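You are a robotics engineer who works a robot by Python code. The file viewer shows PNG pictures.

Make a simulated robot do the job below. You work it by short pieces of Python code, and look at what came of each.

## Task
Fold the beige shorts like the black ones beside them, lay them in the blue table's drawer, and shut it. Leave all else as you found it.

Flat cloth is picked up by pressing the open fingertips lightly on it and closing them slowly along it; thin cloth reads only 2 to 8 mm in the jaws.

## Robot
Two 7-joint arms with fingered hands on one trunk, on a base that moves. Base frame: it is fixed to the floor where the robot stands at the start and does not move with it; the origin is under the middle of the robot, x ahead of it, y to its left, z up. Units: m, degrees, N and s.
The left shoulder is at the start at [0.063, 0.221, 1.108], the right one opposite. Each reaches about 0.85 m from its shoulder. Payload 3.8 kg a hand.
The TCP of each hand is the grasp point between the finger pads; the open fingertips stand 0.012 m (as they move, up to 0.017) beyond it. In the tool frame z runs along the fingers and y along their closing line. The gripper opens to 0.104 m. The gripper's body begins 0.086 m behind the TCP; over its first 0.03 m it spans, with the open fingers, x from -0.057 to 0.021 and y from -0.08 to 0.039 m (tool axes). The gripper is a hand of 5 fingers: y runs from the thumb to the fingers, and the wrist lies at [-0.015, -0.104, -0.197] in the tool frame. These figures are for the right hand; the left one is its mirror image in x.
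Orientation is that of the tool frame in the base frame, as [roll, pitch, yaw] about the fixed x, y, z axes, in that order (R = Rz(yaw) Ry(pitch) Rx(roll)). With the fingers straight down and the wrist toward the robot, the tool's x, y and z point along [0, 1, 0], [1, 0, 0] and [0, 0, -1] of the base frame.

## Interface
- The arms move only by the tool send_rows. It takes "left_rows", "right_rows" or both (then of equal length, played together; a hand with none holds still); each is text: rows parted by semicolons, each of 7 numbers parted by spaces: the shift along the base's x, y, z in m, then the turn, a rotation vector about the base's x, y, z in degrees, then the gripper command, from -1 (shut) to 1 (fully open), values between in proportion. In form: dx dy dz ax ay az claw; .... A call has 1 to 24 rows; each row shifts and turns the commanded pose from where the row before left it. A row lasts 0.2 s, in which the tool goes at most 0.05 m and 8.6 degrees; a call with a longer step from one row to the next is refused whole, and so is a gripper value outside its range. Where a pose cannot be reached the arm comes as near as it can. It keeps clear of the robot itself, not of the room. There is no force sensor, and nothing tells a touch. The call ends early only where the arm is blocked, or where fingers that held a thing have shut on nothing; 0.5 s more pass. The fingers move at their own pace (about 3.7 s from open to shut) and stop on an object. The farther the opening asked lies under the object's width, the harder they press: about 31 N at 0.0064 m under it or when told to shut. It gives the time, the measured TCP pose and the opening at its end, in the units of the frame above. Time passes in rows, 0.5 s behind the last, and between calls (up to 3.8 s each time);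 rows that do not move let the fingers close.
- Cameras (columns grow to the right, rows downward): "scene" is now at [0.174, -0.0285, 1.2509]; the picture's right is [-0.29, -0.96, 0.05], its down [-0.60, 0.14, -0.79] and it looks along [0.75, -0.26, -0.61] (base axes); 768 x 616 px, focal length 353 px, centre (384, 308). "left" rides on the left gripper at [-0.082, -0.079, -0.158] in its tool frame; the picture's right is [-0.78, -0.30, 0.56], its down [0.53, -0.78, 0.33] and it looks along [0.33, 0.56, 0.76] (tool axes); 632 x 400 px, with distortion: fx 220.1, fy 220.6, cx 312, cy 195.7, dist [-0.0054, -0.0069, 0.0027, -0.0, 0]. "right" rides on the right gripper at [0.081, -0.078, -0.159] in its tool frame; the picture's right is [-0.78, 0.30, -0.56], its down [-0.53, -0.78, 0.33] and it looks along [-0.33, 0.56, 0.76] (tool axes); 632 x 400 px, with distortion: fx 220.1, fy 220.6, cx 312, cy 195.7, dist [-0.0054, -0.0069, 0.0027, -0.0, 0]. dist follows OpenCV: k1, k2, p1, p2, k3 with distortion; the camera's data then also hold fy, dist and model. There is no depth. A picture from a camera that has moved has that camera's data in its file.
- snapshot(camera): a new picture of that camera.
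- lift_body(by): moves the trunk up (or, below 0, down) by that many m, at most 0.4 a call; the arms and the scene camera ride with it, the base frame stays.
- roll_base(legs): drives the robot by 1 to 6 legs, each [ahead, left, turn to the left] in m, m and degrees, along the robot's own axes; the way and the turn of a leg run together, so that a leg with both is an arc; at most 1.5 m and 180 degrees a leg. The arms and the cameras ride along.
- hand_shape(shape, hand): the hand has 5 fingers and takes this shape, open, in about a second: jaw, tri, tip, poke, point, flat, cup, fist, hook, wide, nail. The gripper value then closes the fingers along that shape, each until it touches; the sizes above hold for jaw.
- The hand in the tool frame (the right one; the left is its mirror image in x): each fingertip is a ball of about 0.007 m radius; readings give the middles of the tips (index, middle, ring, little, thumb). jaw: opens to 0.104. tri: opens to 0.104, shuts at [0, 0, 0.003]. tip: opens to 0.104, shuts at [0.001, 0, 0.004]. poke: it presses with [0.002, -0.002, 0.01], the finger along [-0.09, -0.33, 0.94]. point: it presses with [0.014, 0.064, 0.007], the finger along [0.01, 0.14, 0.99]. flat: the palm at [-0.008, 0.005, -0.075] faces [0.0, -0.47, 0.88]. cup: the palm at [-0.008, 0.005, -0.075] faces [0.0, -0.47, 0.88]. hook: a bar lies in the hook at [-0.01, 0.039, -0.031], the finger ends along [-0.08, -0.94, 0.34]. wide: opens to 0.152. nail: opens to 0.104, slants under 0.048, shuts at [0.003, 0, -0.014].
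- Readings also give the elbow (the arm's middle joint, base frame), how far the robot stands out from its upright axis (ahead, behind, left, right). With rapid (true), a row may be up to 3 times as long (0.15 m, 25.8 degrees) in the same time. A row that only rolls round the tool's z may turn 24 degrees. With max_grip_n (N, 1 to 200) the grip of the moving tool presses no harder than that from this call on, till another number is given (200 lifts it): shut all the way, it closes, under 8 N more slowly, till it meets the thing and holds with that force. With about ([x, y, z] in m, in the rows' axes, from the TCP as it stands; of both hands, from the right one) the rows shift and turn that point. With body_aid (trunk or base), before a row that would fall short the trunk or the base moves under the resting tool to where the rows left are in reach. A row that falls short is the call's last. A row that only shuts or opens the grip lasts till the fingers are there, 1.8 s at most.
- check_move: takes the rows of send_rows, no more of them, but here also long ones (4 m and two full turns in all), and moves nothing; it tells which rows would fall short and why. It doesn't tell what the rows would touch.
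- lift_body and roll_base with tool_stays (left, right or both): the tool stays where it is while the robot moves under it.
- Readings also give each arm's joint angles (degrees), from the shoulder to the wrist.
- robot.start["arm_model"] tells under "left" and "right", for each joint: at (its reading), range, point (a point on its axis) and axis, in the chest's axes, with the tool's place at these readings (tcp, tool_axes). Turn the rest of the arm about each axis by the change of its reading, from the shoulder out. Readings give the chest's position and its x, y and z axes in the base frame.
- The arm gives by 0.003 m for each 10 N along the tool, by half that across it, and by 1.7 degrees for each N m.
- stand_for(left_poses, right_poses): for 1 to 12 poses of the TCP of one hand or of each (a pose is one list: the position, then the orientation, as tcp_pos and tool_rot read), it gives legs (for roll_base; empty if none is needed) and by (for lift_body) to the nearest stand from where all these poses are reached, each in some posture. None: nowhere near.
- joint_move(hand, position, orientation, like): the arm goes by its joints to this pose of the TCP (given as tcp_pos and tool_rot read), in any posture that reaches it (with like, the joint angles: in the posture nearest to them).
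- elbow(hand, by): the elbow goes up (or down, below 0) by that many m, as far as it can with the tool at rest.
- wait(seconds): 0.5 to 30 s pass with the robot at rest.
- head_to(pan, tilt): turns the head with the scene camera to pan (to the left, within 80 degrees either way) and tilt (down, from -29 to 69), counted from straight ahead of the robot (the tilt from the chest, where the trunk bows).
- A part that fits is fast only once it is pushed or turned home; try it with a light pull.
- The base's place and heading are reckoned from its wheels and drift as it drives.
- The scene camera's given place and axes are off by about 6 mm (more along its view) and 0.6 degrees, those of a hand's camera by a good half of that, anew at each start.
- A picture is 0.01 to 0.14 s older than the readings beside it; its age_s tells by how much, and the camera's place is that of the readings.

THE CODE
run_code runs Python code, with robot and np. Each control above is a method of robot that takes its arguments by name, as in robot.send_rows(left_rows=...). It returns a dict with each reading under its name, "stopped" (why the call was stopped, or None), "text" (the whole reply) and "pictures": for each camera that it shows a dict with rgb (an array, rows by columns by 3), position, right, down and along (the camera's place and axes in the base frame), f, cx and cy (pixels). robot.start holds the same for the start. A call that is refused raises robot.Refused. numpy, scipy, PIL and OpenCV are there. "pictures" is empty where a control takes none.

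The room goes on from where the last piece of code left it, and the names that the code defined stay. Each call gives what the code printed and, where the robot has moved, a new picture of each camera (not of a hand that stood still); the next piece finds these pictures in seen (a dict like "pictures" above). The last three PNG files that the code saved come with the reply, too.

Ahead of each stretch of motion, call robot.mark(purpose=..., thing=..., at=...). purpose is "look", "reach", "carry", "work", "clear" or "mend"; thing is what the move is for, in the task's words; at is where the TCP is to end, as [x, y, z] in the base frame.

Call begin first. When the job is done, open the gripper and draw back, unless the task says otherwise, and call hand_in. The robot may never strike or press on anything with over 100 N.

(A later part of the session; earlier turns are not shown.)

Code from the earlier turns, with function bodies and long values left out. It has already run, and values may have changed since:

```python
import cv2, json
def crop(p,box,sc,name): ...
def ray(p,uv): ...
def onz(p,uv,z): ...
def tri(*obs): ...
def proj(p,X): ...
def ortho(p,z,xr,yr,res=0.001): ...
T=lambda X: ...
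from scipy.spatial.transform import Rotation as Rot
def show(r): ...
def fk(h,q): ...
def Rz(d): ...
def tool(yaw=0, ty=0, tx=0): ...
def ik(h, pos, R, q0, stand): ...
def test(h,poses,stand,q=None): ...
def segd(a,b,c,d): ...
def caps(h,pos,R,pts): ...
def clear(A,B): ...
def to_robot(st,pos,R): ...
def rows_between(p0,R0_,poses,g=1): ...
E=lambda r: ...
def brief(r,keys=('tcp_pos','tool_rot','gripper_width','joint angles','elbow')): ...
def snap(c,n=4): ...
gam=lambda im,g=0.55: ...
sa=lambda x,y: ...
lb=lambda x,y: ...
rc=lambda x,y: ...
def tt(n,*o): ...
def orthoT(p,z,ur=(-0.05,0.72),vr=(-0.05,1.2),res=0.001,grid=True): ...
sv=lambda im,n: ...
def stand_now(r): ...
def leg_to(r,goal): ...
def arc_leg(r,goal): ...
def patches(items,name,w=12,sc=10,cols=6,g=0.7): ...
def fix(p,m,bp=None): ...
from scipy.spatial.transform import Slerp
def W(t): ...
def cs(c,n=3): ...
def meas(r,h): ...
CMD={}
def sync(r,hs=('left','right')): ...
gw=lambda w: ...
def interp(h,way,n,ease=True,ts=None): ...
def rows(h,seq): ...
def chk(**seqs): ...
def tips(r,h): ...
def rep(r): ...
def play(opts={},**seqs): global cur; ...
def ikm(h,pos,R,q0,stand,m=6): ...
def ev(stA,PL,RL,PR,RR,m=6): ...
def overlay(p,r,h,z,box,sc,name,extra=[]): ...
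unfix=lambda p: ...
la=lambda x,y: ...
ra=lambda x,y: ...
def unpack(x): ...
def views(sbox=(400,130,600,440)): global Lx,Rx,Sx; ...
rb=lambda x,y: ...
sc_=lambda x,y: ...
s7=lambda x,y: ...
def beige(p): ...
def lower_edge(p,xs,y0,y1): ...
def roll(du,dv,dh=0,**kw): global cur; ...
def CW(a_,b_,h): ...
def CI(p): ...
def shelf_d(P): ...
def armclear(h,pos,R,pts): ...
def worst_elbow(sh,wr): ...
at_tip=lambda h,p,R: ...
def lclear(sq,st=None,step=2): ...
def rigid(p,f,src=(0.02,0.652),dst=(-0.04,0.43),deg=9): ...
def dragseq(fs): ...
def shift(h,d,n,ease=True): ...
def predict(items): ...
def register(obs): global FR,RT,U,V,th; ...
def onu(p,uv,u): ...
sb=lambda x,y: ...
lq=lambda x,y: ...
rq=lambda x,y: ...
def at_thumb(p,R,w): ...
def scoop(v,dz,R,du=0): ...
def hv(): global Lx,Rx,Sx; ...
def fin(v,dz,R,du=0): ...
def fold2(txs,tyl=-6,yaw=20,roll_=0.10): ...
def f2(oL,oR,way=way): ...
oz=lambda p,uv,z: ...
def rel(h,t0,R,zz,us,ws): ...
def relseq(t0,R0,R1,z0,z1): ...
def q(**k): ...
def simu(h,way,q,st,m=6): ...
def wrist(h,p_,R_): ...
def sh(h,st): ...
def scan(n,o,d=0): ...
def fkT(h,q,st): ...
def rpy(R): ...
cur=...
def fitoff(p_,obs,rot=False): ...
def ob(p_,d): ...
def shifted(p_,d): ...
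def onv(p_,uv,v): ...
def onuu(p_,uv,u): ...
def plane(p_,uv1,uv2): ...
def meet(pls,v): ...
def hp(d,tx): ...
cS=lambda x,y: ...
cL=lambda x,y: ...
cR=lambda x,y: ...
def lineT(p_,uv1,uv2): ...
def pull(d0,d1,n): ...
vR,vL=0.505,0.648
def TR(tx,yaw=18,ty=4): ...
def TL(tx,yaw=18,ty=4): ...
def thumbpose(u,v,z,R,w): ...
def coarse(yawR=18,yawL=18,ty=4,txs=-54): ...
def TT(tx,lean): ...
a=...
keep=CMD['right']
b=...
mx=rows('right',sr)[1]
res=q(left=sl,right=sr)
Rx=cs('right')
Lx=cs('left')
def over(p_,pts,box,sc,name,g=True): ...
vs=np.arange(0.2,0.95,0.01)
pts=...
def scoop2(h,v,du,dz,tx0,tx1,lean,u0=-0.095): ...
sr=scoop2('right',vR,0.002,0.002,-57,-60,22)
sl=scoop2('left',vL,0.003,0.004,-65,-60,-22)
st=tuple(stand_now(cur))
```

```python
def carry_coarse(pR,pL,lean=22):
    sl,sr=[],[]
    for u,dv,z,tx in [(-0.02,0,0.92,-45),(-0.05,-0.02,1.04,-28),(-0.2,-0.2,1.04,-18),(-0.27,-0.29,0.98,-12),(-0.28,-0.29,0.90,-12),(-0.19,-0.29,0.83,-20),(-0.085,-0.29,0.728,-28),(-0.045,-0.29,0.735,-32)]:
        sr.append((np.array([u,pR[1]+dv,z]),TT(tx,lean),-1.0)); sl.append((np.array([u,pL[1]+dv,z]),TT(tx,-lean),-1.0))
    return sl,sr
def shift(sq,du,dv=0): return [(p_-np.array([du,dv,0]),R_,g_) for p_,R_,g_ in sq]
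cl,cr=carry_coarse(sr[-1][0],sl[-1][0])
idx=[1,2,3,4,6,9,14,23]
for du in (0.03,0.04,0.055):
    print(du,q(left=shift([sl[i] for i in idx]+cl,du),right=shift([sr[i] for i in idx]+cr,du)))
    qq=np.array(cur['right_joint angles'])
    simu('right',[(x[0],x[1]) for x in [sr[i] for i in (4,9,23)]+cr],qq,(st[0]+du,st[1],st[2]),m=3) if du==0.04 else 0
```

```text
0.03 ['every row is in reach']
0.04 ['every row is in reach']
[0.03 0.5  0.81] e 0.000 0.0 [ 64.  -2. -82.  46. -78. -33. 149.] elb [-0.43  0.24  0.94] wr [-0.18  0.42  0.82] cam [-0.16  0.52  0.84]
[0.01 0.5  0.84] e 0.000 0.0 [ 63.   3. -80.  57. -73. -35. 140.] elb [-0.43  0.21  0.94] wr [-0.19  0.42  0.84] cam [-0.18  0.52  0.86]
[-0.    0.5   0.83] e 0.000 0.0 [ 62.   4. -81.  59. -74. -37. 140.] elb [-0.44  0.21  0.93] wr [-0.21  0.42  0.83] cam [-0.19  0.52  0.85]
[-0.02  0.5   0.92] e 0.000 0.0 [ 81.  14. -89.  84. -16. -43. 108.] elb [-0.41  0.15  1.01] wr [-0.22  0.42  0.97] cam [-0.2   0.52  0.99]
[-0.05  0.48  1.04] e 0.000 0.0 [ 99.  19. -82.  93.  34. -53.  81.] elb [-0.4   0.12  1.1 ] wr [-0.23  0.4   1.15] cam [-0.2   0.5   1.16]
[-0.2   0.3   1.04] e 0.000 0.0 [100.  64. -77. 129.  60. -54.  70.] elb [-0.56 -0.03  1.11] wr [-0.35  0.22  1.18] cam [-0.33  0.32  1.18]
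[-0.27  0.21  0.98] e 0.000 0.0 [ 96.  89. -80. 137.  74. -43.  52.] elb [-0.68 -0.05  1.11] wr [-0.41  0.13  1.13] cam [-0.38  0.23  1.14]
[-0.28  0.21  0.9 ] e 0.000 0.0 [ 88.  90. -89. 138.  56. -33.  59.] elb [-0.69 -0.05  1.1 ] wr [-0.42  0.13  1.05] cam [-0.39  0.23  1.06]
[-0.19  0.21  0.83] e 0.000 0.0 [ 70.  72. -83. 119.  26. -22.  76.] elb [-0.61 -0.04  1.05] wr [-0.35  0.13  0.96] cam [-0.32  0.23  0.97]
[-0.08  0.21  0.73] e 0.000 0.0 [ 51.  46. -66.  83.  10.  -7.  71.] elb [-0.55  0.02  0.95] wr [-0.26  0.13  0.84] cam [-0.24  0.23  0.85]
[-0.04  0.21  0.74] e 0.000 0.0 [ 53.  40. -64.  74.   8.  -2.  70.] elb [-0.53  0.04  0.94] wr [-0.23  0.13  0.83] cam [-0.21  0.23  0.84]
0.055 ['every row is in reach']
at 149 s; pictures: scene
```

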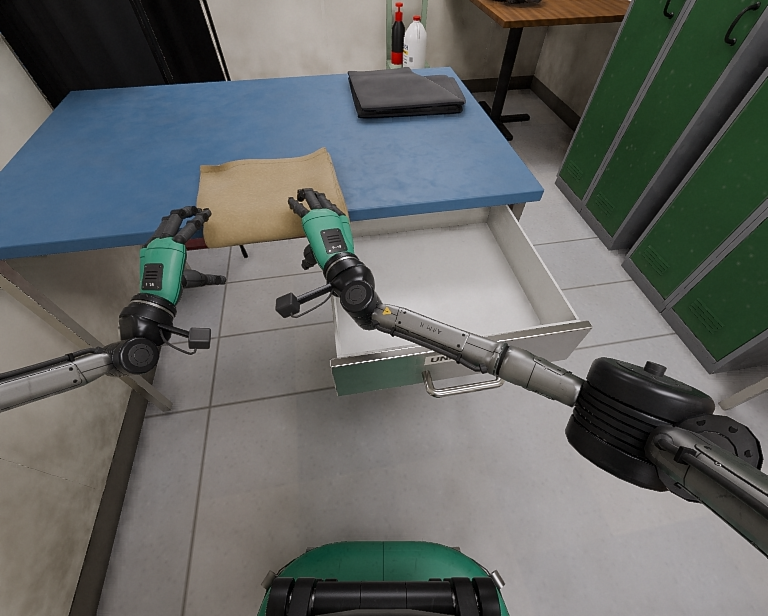

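```python
r=roll(0.035,0,0)
Sx=cs('scene'); Rx=cs('right'); Lx=cs('left')
over(Rx,pts,(0,80,420,400),3,'b.png'); over(Lx,pts,(220,90,632,350),3,'c.png')
predict([(n,'S',Sx) for n in ['tabBL','tabBR','tabFR']])
print(CMD['left'][0],CMD['right'][0]); print(tips(cur,'right')[4],tips(cur,'left')[4])
```

```text
t 152.9 stopped None stand [-0.692  0.465 -9.772] chest z 1.1159
left [-0.0311  0.6489  0.8157] err mm [-0.2 -3.3 -1.1] rot [ 0.   0.  -0.4] w 0.1016 elbow [-0.447  0.906  1.003] [53.3, 65.6, -82.1, 94.3, 102.2, 49.1, -19.4]
right [-0.0259  0.5038  0.8171] err mm [-2.7 -3.2  0.1] rot [ 0.1  0.1 -0.1] w 0.0978 elbow [-0.457  0.188  0.91 ] [56.5, 8.0, -74.6, 69.4, -61.1, -32.7, 122.7]
tabBL S [66.4 94.3]
tabBR S [453.6  70.4]
tabFR S [552.  199.9]
[-0.0309  0.6522  0.8168] [-0.0233  0.507   0.817 ]
[-0.0602  0.5055  0.7696] [-0.059   0.6481  0.7632]
at 154 s; pictures: scene, right, left, b.png, c.png, a.png
```

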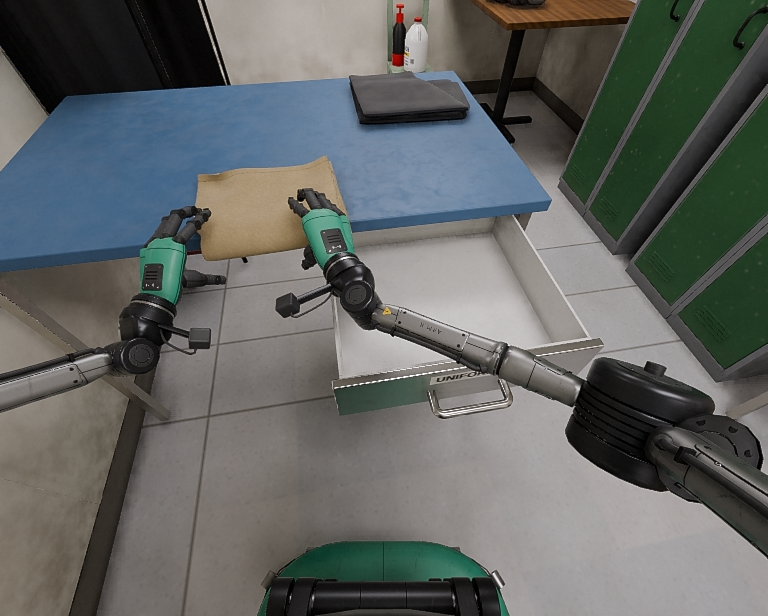

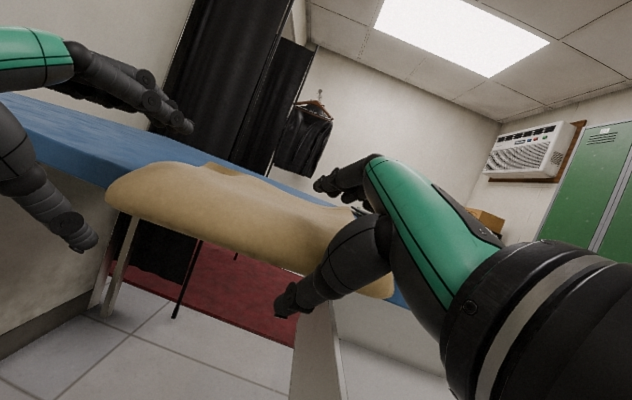

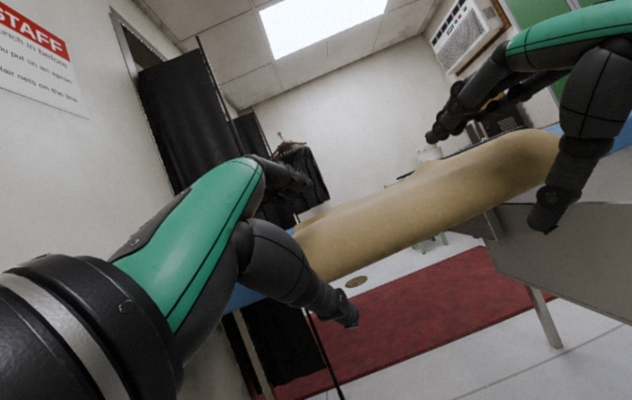

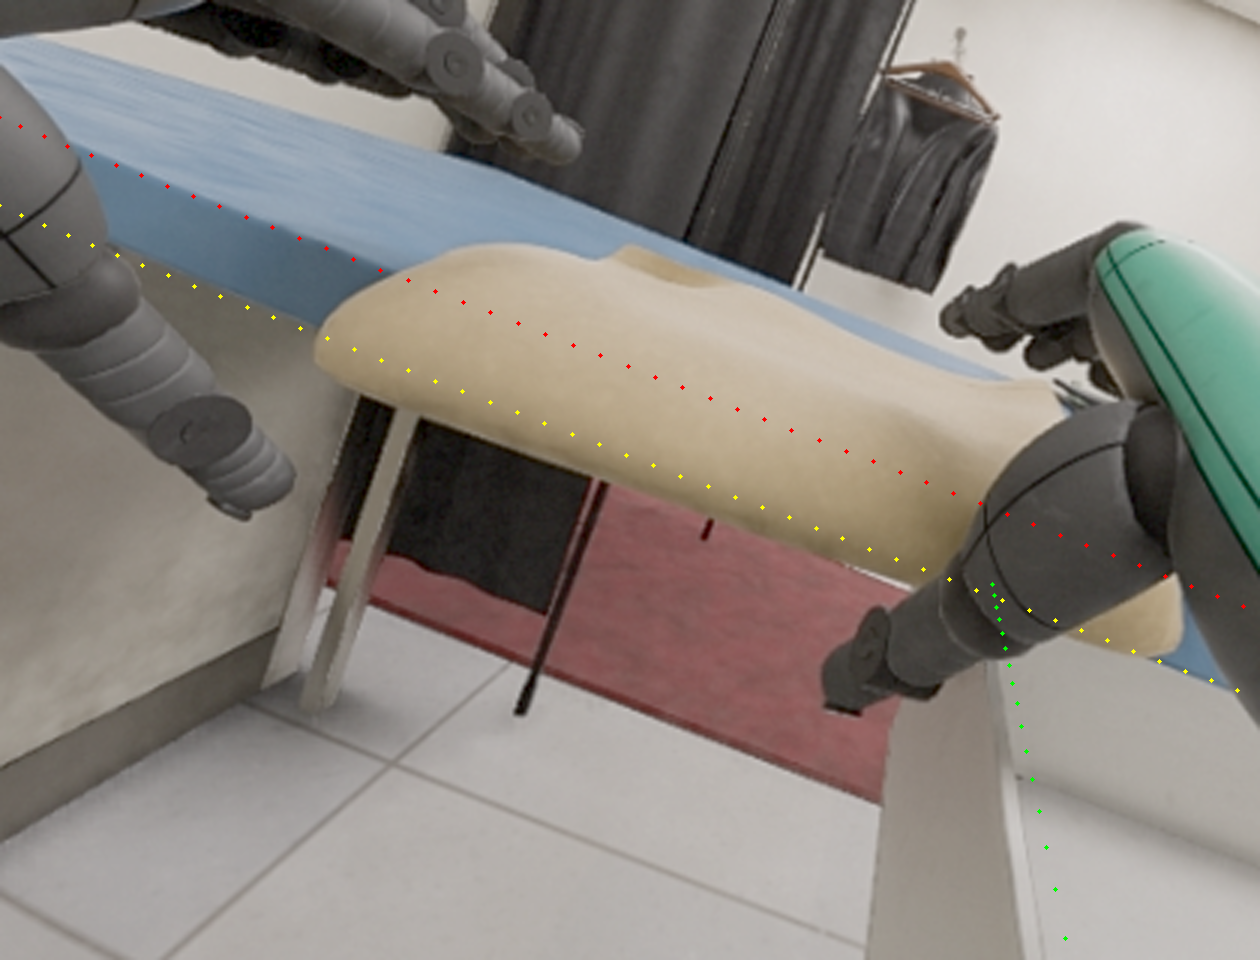

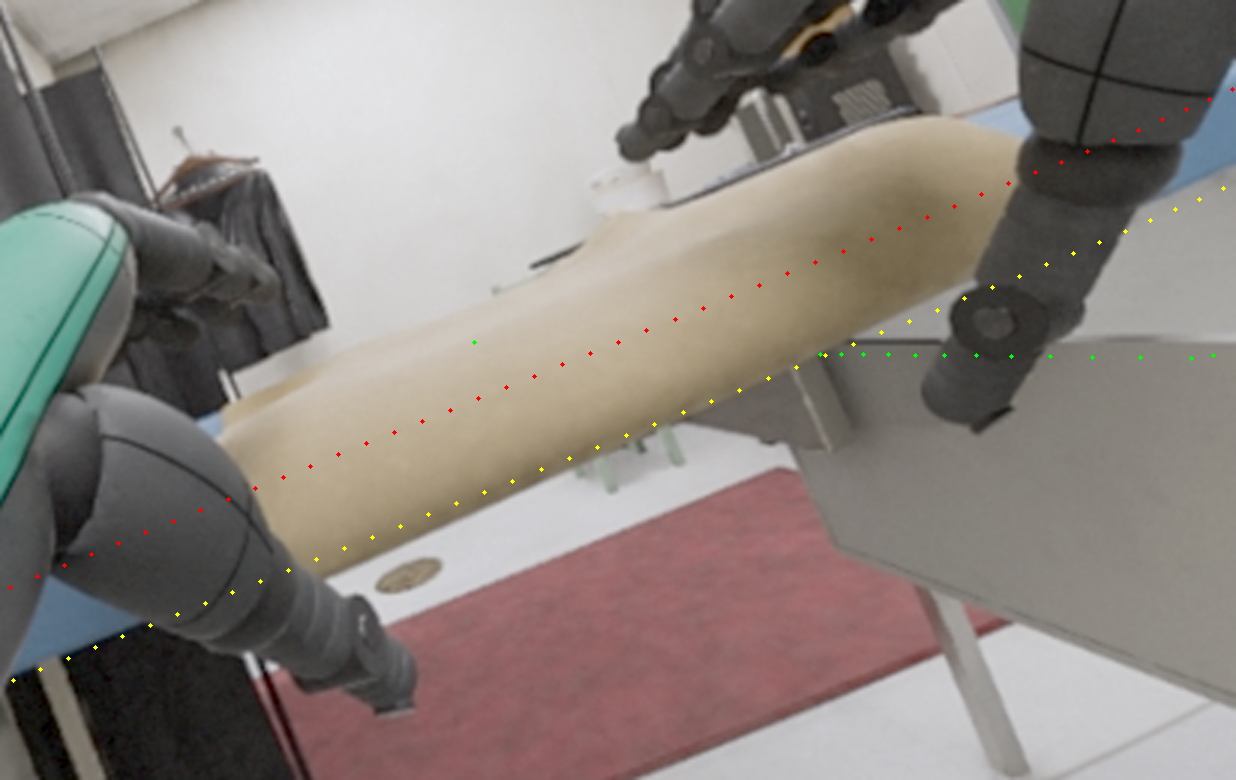

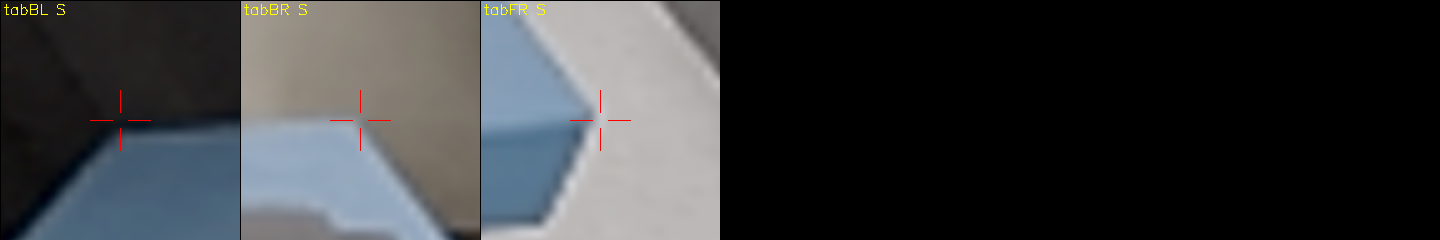

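```python
for h,e0 in (('left',[0.0014,-0.0003,-0.0009]),('right',[0.0003,-0.0003,-0.0005])):
    p_,R_=meas(cur,h); CMD[h]=(p_-np.array(e0),R_,CMD[h][2])
vL=0.646
SR=scoop2('right',vR,0.002,0.002,-57,-60,22,u0=-0.06); SL=scoop2('left',vL,0.003,0.003,-65,-60,-22,u0=-0.06)
res=q(left=SL,right=SR); print(len(SR),res)
if res==['every row is in reach']:
    r=play(opts={'max_grip_n':20},left=SL[:12],right=SR[:12])
    print(tips(r,'right'),tips(r,'left'))
```

```text
23 ['every row is in reach']
t 158.7 stopped None stand [-0.692  0.465 -9.772] chest z 1.116
left [0.0118 0.6469 0.8366] err mm [ 1.5 -0.3 -1.4] rot [ 0.1  0.  -0.1] w 0.0496 elbow [-0.431  0.893  1.   ] [56.5, 62.1, -78.8, 88.3, 101.8, 42.5, -17.8]
right [0.0104 0.5036 0.836 ] err mm [ 1.1 -0.3 -1. ] rot [-0.1  0.1 -0.1] w 0.0541 elbow [-0.438  0.213  0.929] [61.5, 2.6, -77.6, 56.5, -76.4, -34.5, 140.1]
[[ 0.0283  0.5107  0.8638]
 [ 0.0334  0.4947  0.8618]
 [ 0.0358  0.4788  0.8594]
 [ 0.0316  0.46    0.8637]
 [-0.0043  0.5056  0.8045]] [[ 0.0291  0.6404  0.8622]
 [ 0.0342  0.6551  0.8601]
 [ 0.0363  0.6717  0.8577]
 [ 0.0314  0.6901  0.862 ]
 [-0.0015  0.6455  0.8072]]
at 159 s; pictures: scene, right, left
```

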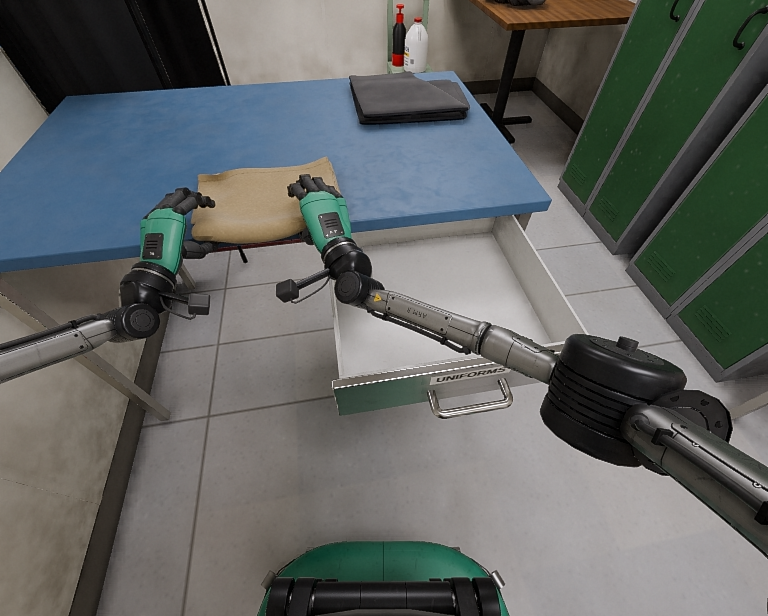

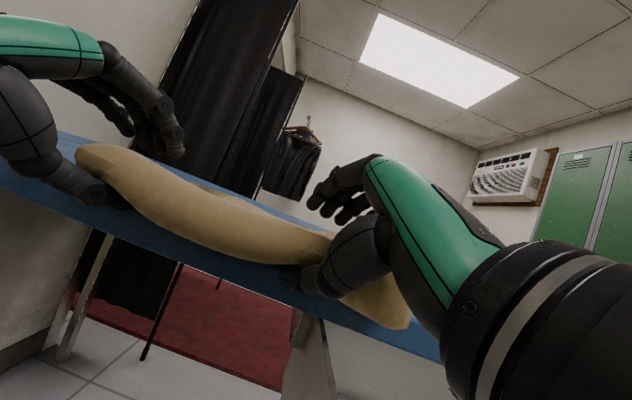

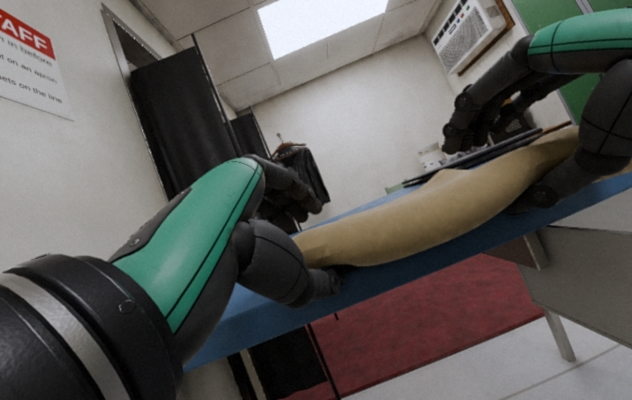

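```python
r=play(left=SL[12:],right=SR[12:])
print(tips(r,'right'),tips(r,'left')); print(r['left_fingertips'],r['right_fingertips'])
```

```text
t 163.3 stopped None stand [-0.692  0.465 -9.772] chest z 1.116
left [0.0015 0.6458 0.8281] err mm [ 1.7 -1.4 -0.8] rot [ 0.1 -0.1 -0.1] w 0.0019 elbow [-0.435  0.895  0.998] [55.0, 62.5, -79.0, 89.3, 101.4, 44.1, -18.1]
right [-0.0009  0.5034  0.8271] err mm [ 0.2 -0.5 -0.8] rot [-0.1  0.1 -0. ] w 0.0069 elbow [-0.443  0.207  0.922] [59.9, 3.8, -77.8, 58.8, -76.7, -35.6, 139.3]
[[ 0.0061  0.5096  0.8363]
 [ 0.0104  0.4941  0.8327]
 [ 0.0125  0.4777  0.8277]
 [ 0.007   0.4593  0.8306]
 [-0.0048  0.5044  0.8204]] [[ 0.0096  0.6422  0.8337]
 [ 0.0122  0.6546  0.8318]
 [ 0.0132  0.6715  0.8256]
 [ 0.0081  0.6907  0.8286]
 [-0.0014  0.6448  0.8196]]
[[-0.0017, 0.0089, 0.0052], [0.011, 0.0085, 0.0036], [0.0281, 0.0036, 0.0009], [0.0437, 0.0036, -0.0118], [-0.0003, -0.0088, 0.0019]] [[0.0052, 0.0115, 0.0037], [-0.0112, 0.0105, 0.003], [-0.0281, 0.0072, 0.0009], [-0.0428, 0.0069, -0.0117], [0.001, -0.0077, 0.0004]]
at 163 s; pictures: scene, right, left
```

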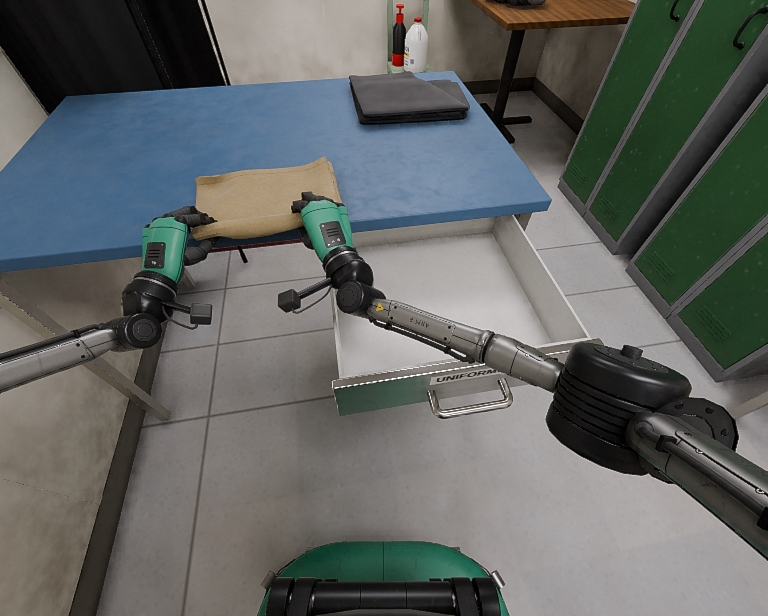

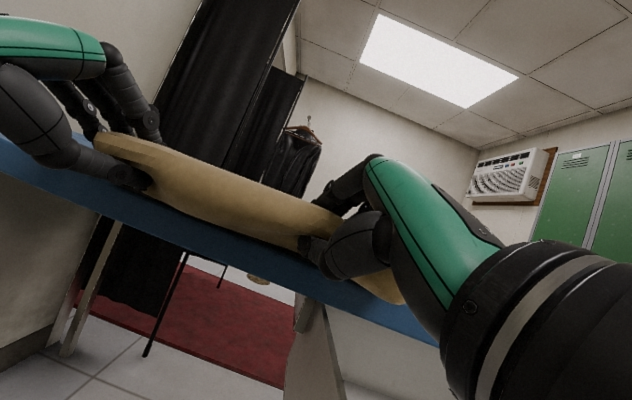

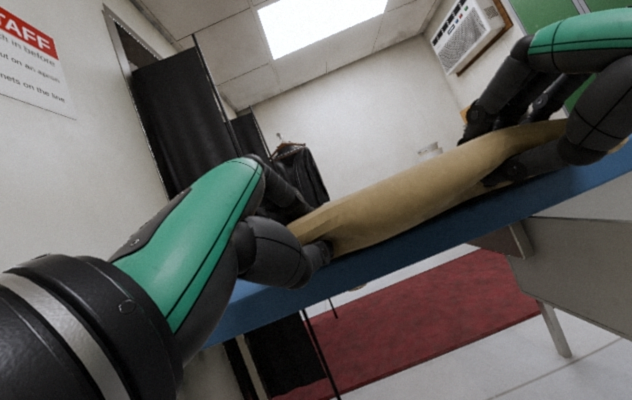

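```python
Sx=cs('scene'); Rx=cs('right'); Lx=cs('left')
over(Rx,[],(40,70,240,230),5,'a.png'); over(Sx,[],(130,140,370,290),5,'b.png',g=False)
pR,pL=CMD['right'][0].copy(),CMD['left'][0].copy()
def two(way,n,ts=None,ease=True,lean=22):
    wr=[((u,pR[1]+dv,z),TT(tx,lean),-1.0) for u,dv,z,tx in way]
    wl=[((u+0.001,pL[1]+dv,z+0.001),TT(tx,-lean),-1.0) for u,dv,z,tx in way]
    return interp('left',wl,n,ease,ts),interp('right',wr,n,ease,ts)
way=[(0.0,0,0.87,-54),(0.0,0,0.96,-42),(-0.02,-0.01,1.045,-30)]
sl,sr=two(way,12)
print(q(left=sl,right=sr),rows('right',sr)[1]); lclear(sl,step=4)
```

```text
['every row is in reach'] [np.float64(0.02360782160535968), np.float64(3.1489267270065873)]
[0.001 0.647 0.893] 0.000 [-0.45  0.92  1.04] [-0.2   0.73  0.92] clear 0.012 worst [-0.45  0.93  1.04]
[-0.001  0.646  0.984] 0.005 [-0.44  0.92  1.16] [-0.19  0.74  1.05] clear 0.012 worst [-0.46  0.94  1.09]
[-0.019  0.637  1.046] 0.038 [-0.44  0.92  1.18] [-0.17  0.75  1.09] clear 0.014 worst [-0.45  0.94  1.1 ]
at 163 s; pictures: scene, a.png, b.png
```

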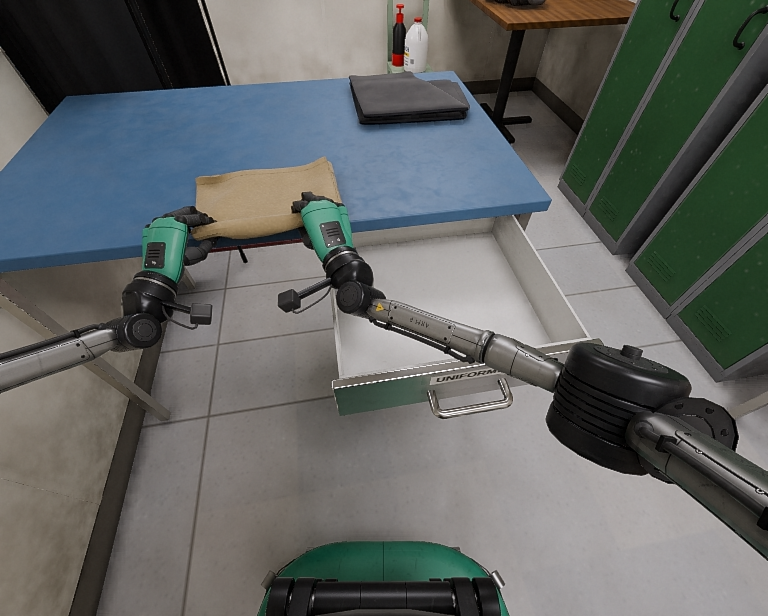

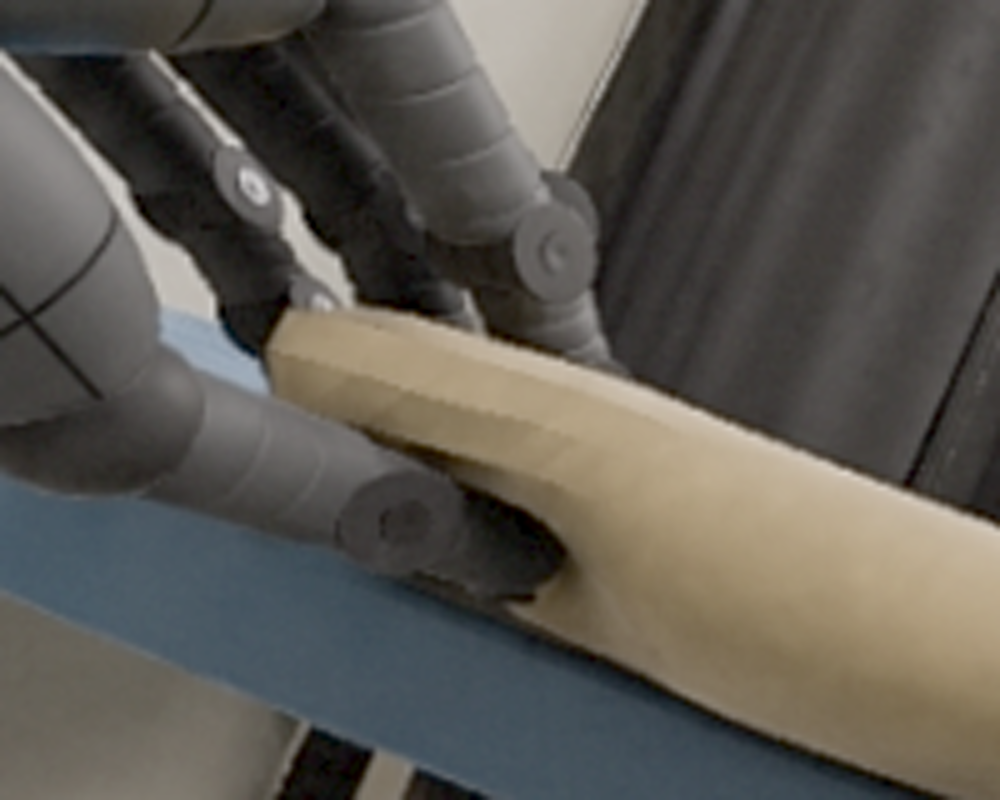

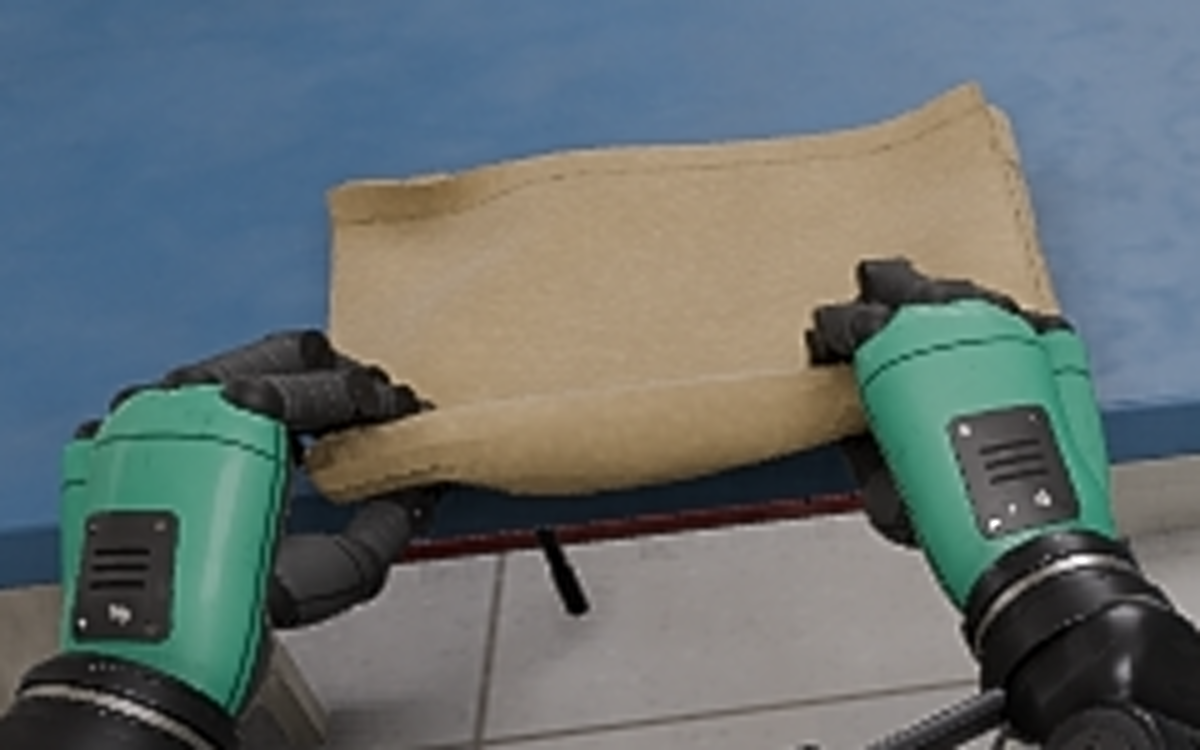

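```python
way=[(0.003,0,0.87,-54),(0.008,-0.005,0.96,-42),(0.0,-0.03,1.04,-31)]
sl,sr=two(way,12)
res=q(left=sl,right=sr); print(res)
if res==['every row is in reach']:
    robot.mark(purpose="carry", thing="beige shorts", at=W(np.array([-0.085,0.215,0.728])).tolist())
    r=play(left=sl,right=sr)
```

```text
['every row is in reach']
t 167.8 stopped None stand [-0.692  0.465 -9.772] chest z 1.1158
left [0.0027 0.6159 1.0401] err mm [ 1.7 -1.2 -0.9] rot [0.3 0.1 0. ] w 0.0018 elbow [-0.397  0.713  0.893] [45.4, 13.7, 8.2, 107.5, 24.9, -73.6, 10.8]
right [0.0002 0.473  1.0399] err mm [ 0.2 -0.9 -0.1] rot [ 0.  -0.1 -0.1] w 0.0054 elbow [-0.393  0.14   1.081] [93.8, 15.2, -76.2, 81.3, 30.9, -46.3, 73.1]
at 168 s; pictures: scene, right, left
```

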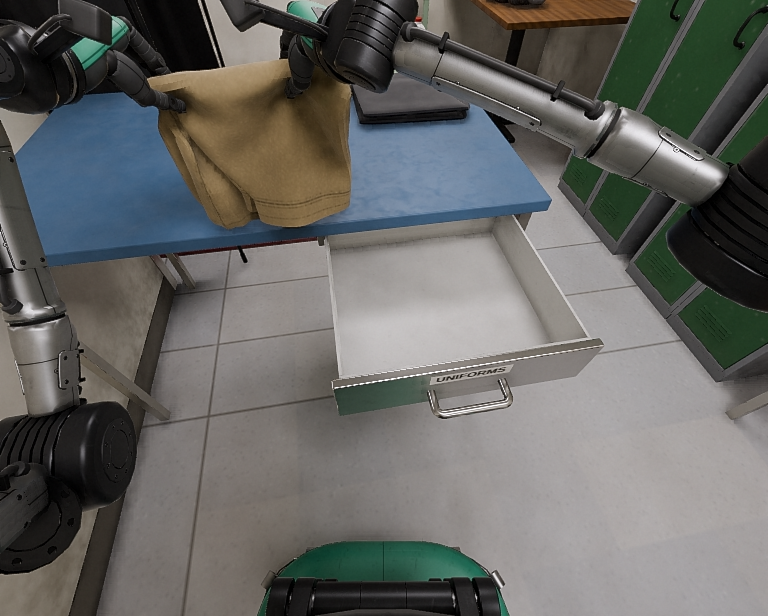

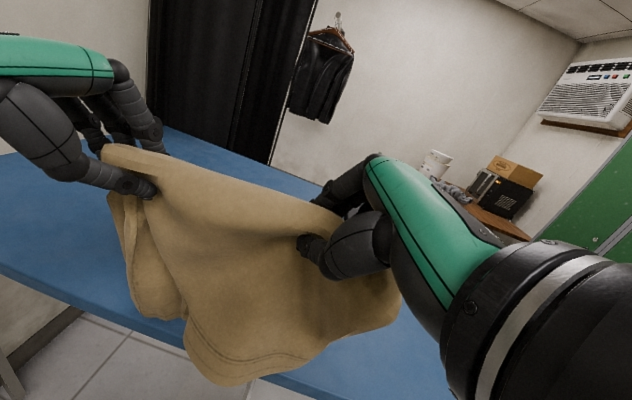

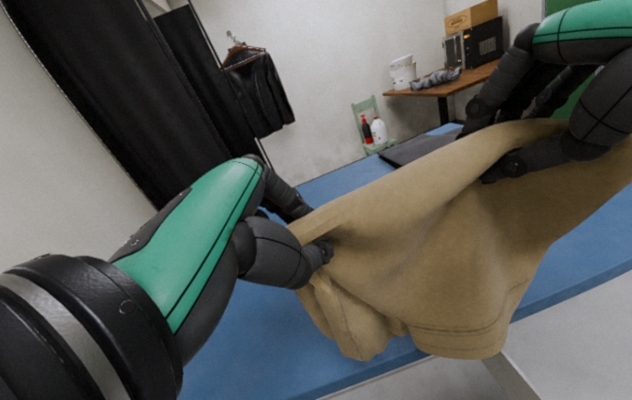

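```python
Sx=cs('scene'); Rx=cs('right'); Lx=cs('left')
over(Sx,[],(130,40,380,250),4,'a.png',g=False); over(Rx,[],(80,130,420,400),3,'b.png'); over(Lx,[],(270,100,632,380),3,'c.png')
```

```text
at 171 s; pictures: a.png, b.png, c.png
```

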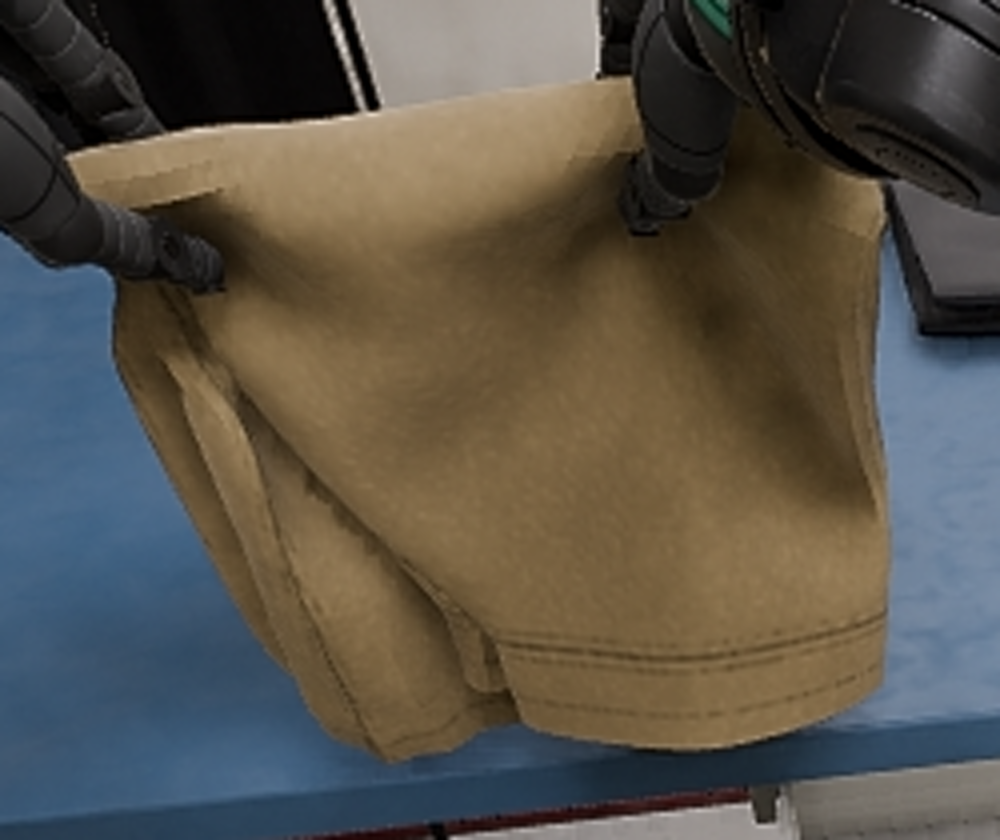

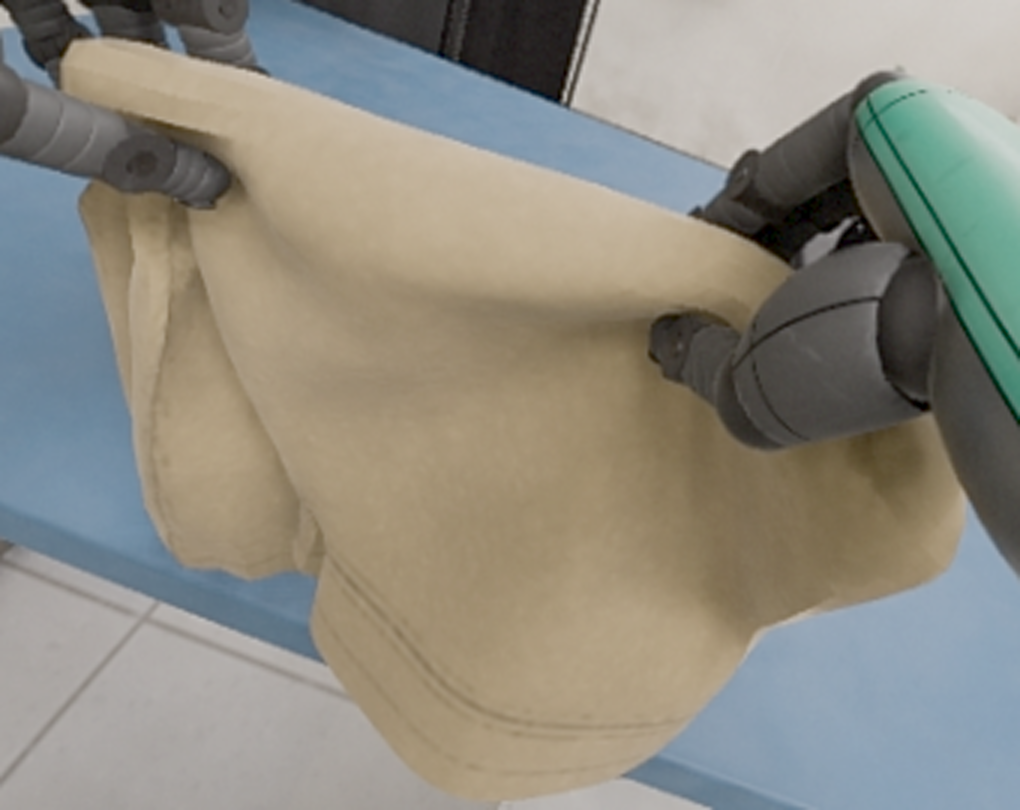

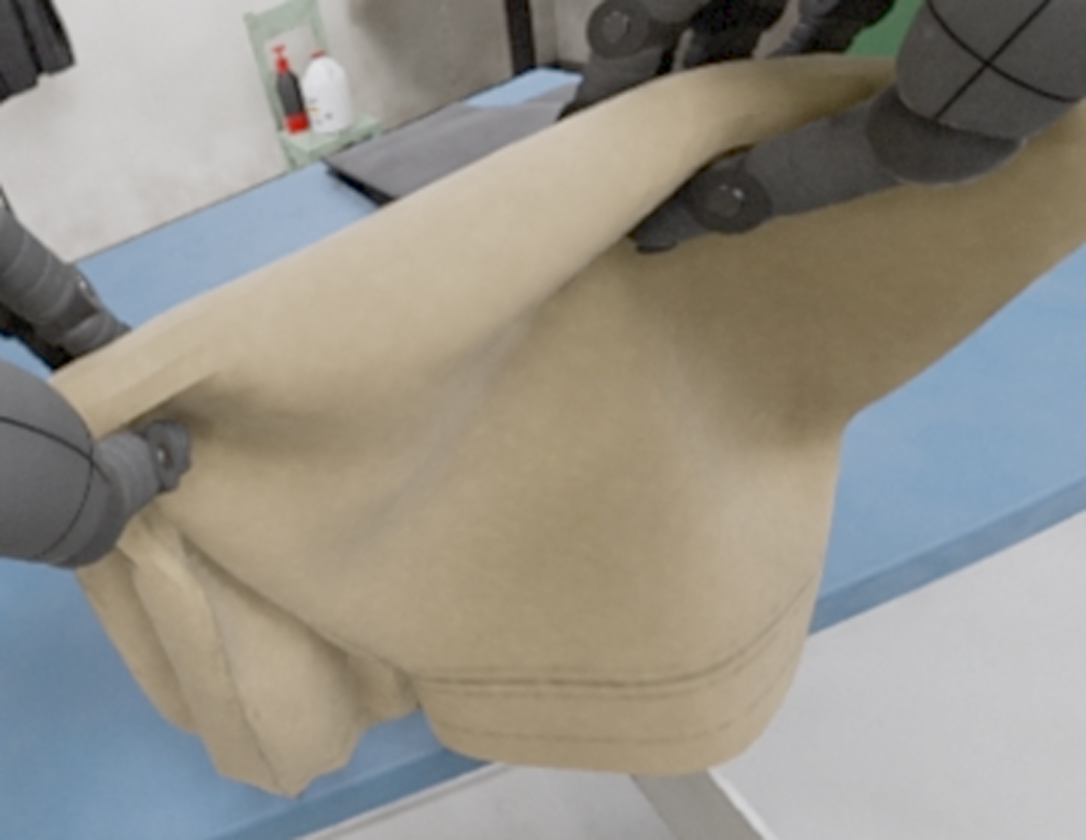

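```python
cS=lambda x,y:(130+x/4,40+y/4); cR=lambda x,y:(80+x/3,130+y/3); cL=lambda x,y:(270+x/3,100+y/3)
tt('waist L bottom',(Sx,cS(522,722)),(Rx,cR(314,640)),(Lx,cL(440,745)))
tt('waist L seam',(Sx,cS(498,640)),(Rx,cR(330,555)),(Lx,cL(413,680)))
tt('waist R bottom',(Sx,cS(884,684)),(Rx,cR(655,755)),(Lx,cL(805,650)))
tt('waist R seam',(Sx,cS(886,612)),(Rx,cR(692,718)),(Lx,cL(815,580)))
tt('hem L inner',(Sx,cS(388,760)),(Rx,cR(180,563)),(Lx,cL(292,795)))
tt('fold R end',(Sx,cS(880,225)),(Rx,cR(950,565)))
tt('fold L end',(Sx,cS(68,155)),(Rx,cR(75,45)),(Lx,cL(50,375)))
tt('waist mid bottom',(Sx,cS(700,750)),(Rx,cR(480,802)),(Lx,cL(690,772)))
```

```text
waist L bottom [-0.0084  0.5614  0.8377] [0.001, 0.0073, 0.0064]
waist L seam [0.0008 0.5638 0.874 ] [0.0016, 0.0045, 0.0039]
waist R bottom [-0.0104  0.4095  0.8326] [0.0091, 0.0011, 0.0081]
waist R seam [-0.0083  0.4053  0.8675] [0.009, 0.0026, 0.0068]
hem L inner [0.0064 0.6292 0.8171] [0.0026, 0.0049, 0.0045]
fold R end [-0.0534  0.3978  1.0418] [0.0045, 0.0045]
fold L end [-0.0298  0.6292  1.0735] [0.0031, 0.0054, 0.0081]
waist mid bottom [-0.0408  0.4826  0.8363] [0.004, 0.0095, 0.0059]
at 171 s; pictures: none, as the robot has not moved
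```

```python
way=[(-0.10,-0.16,1.045,-23),(-0.20,-0.27,1.025,-15),(-0.238,-0.29,0.98,-12),(-0.245,-0.29,0.925,-12)]
sl,sr=two(way,20)
lay=[(-0.235,-0.29,0.90,-13),(-0.20,-0.29,0.868,-16),(-0.15,-0.29,0.815,-21),(-0.105,-0.29,0.762,-26),(-0.08,-0.29,0.729,-30),(-0.04,-0.29,0.74,-34)]
extra=lambda sgn,p0:[(np.array([u,p0[1]+dv,z]),TT(tx,sgn*22),-1.0) for u,dv,z,tx in lay]
print(q(left=sl[1::2]+extra(-1,pL),right=sr[1::2]+extra(1,pR)))
res=q(left=sl,right=sr); print(res,rows('right',sr)[1])
if res==['every row is in reach']:
    r=play(left=sl,right=sr)
```

```text
['every row is in reach']
['every row is in reach'] [np.float64(0.02997162126988889), np.float64(1.4910221735184817)]
t 175.6 stopped None stand [-0.692  0.465 -9.772] chest z 1.1158
left [-0.2426  0.3554  0.9245] err mm [ 1.4 -1.7 -1.5] rot [0.  0.1 0.1] w 0.0018 elbow [-0.408  0.708  0.883] [44.8, 17.7, -51.2, 131.0, 2.0, -98.3, 73.5]
right [-0.2456  0.2127  0.9239] err mm [-0.6 -1.2 -1.1] rot [-0.1  0.   0. ] w 0.0048 elbow [-0.659 -0.056  1.095] [80.9, 83.8, -76.2, 132.4, 62.2, -37.3, 55.4]
at 176 s; pictures: scene, right, left
```

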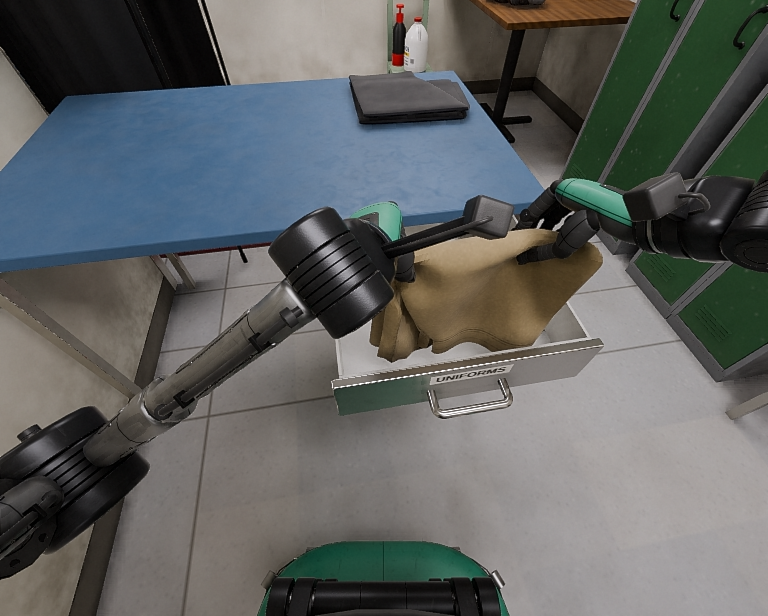

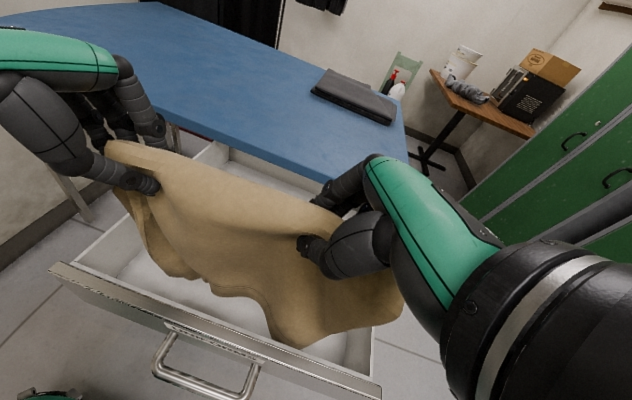

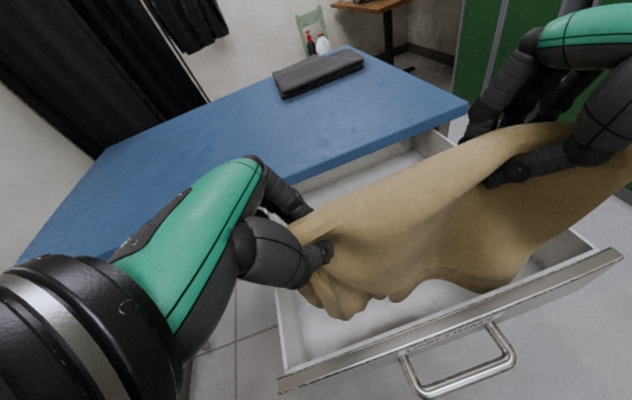

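```python
Sx=cs('scene'); Rx=cs('right'); Lx=cs('left')
over(Sx,[],(340,200,620,400),4,'a.png',g=False); over(Rx,[],(80,130,420,400),3,'b.png'); over(Lx,[],(270,100,632,380),3,'c.png')
tt('waist L',(Sx,(433,353)),(Rx,(213,292)),(Lx,(392,300)))
tt('waist R',(Sx,(531,346)),(Rx,(299,348)),(Lx,(508,284)))
tt('hem L',(Sx,(391,361)),(Rx,(168,275)),(Lx,(346,320)))
tt('fold R',(Sx,(602,258)),(Rx,(402,312)))
```

```text
waist L [-0.2544  0.3015  0.722 ] [0.0013, 0.0046, 0.005]
waist R [-0.2932  0.1657  0.7632] [0.0051, 0.0027, 0.006]
hem L [-0.2545  0.3739  0.7175] [0.0004, 0.0034, 0.0037]
fold R [-0.3003  0.1484  0.9594] [0.0011, 0.0011]
at 177 s; pictures: a.png, b.png, c.png
```

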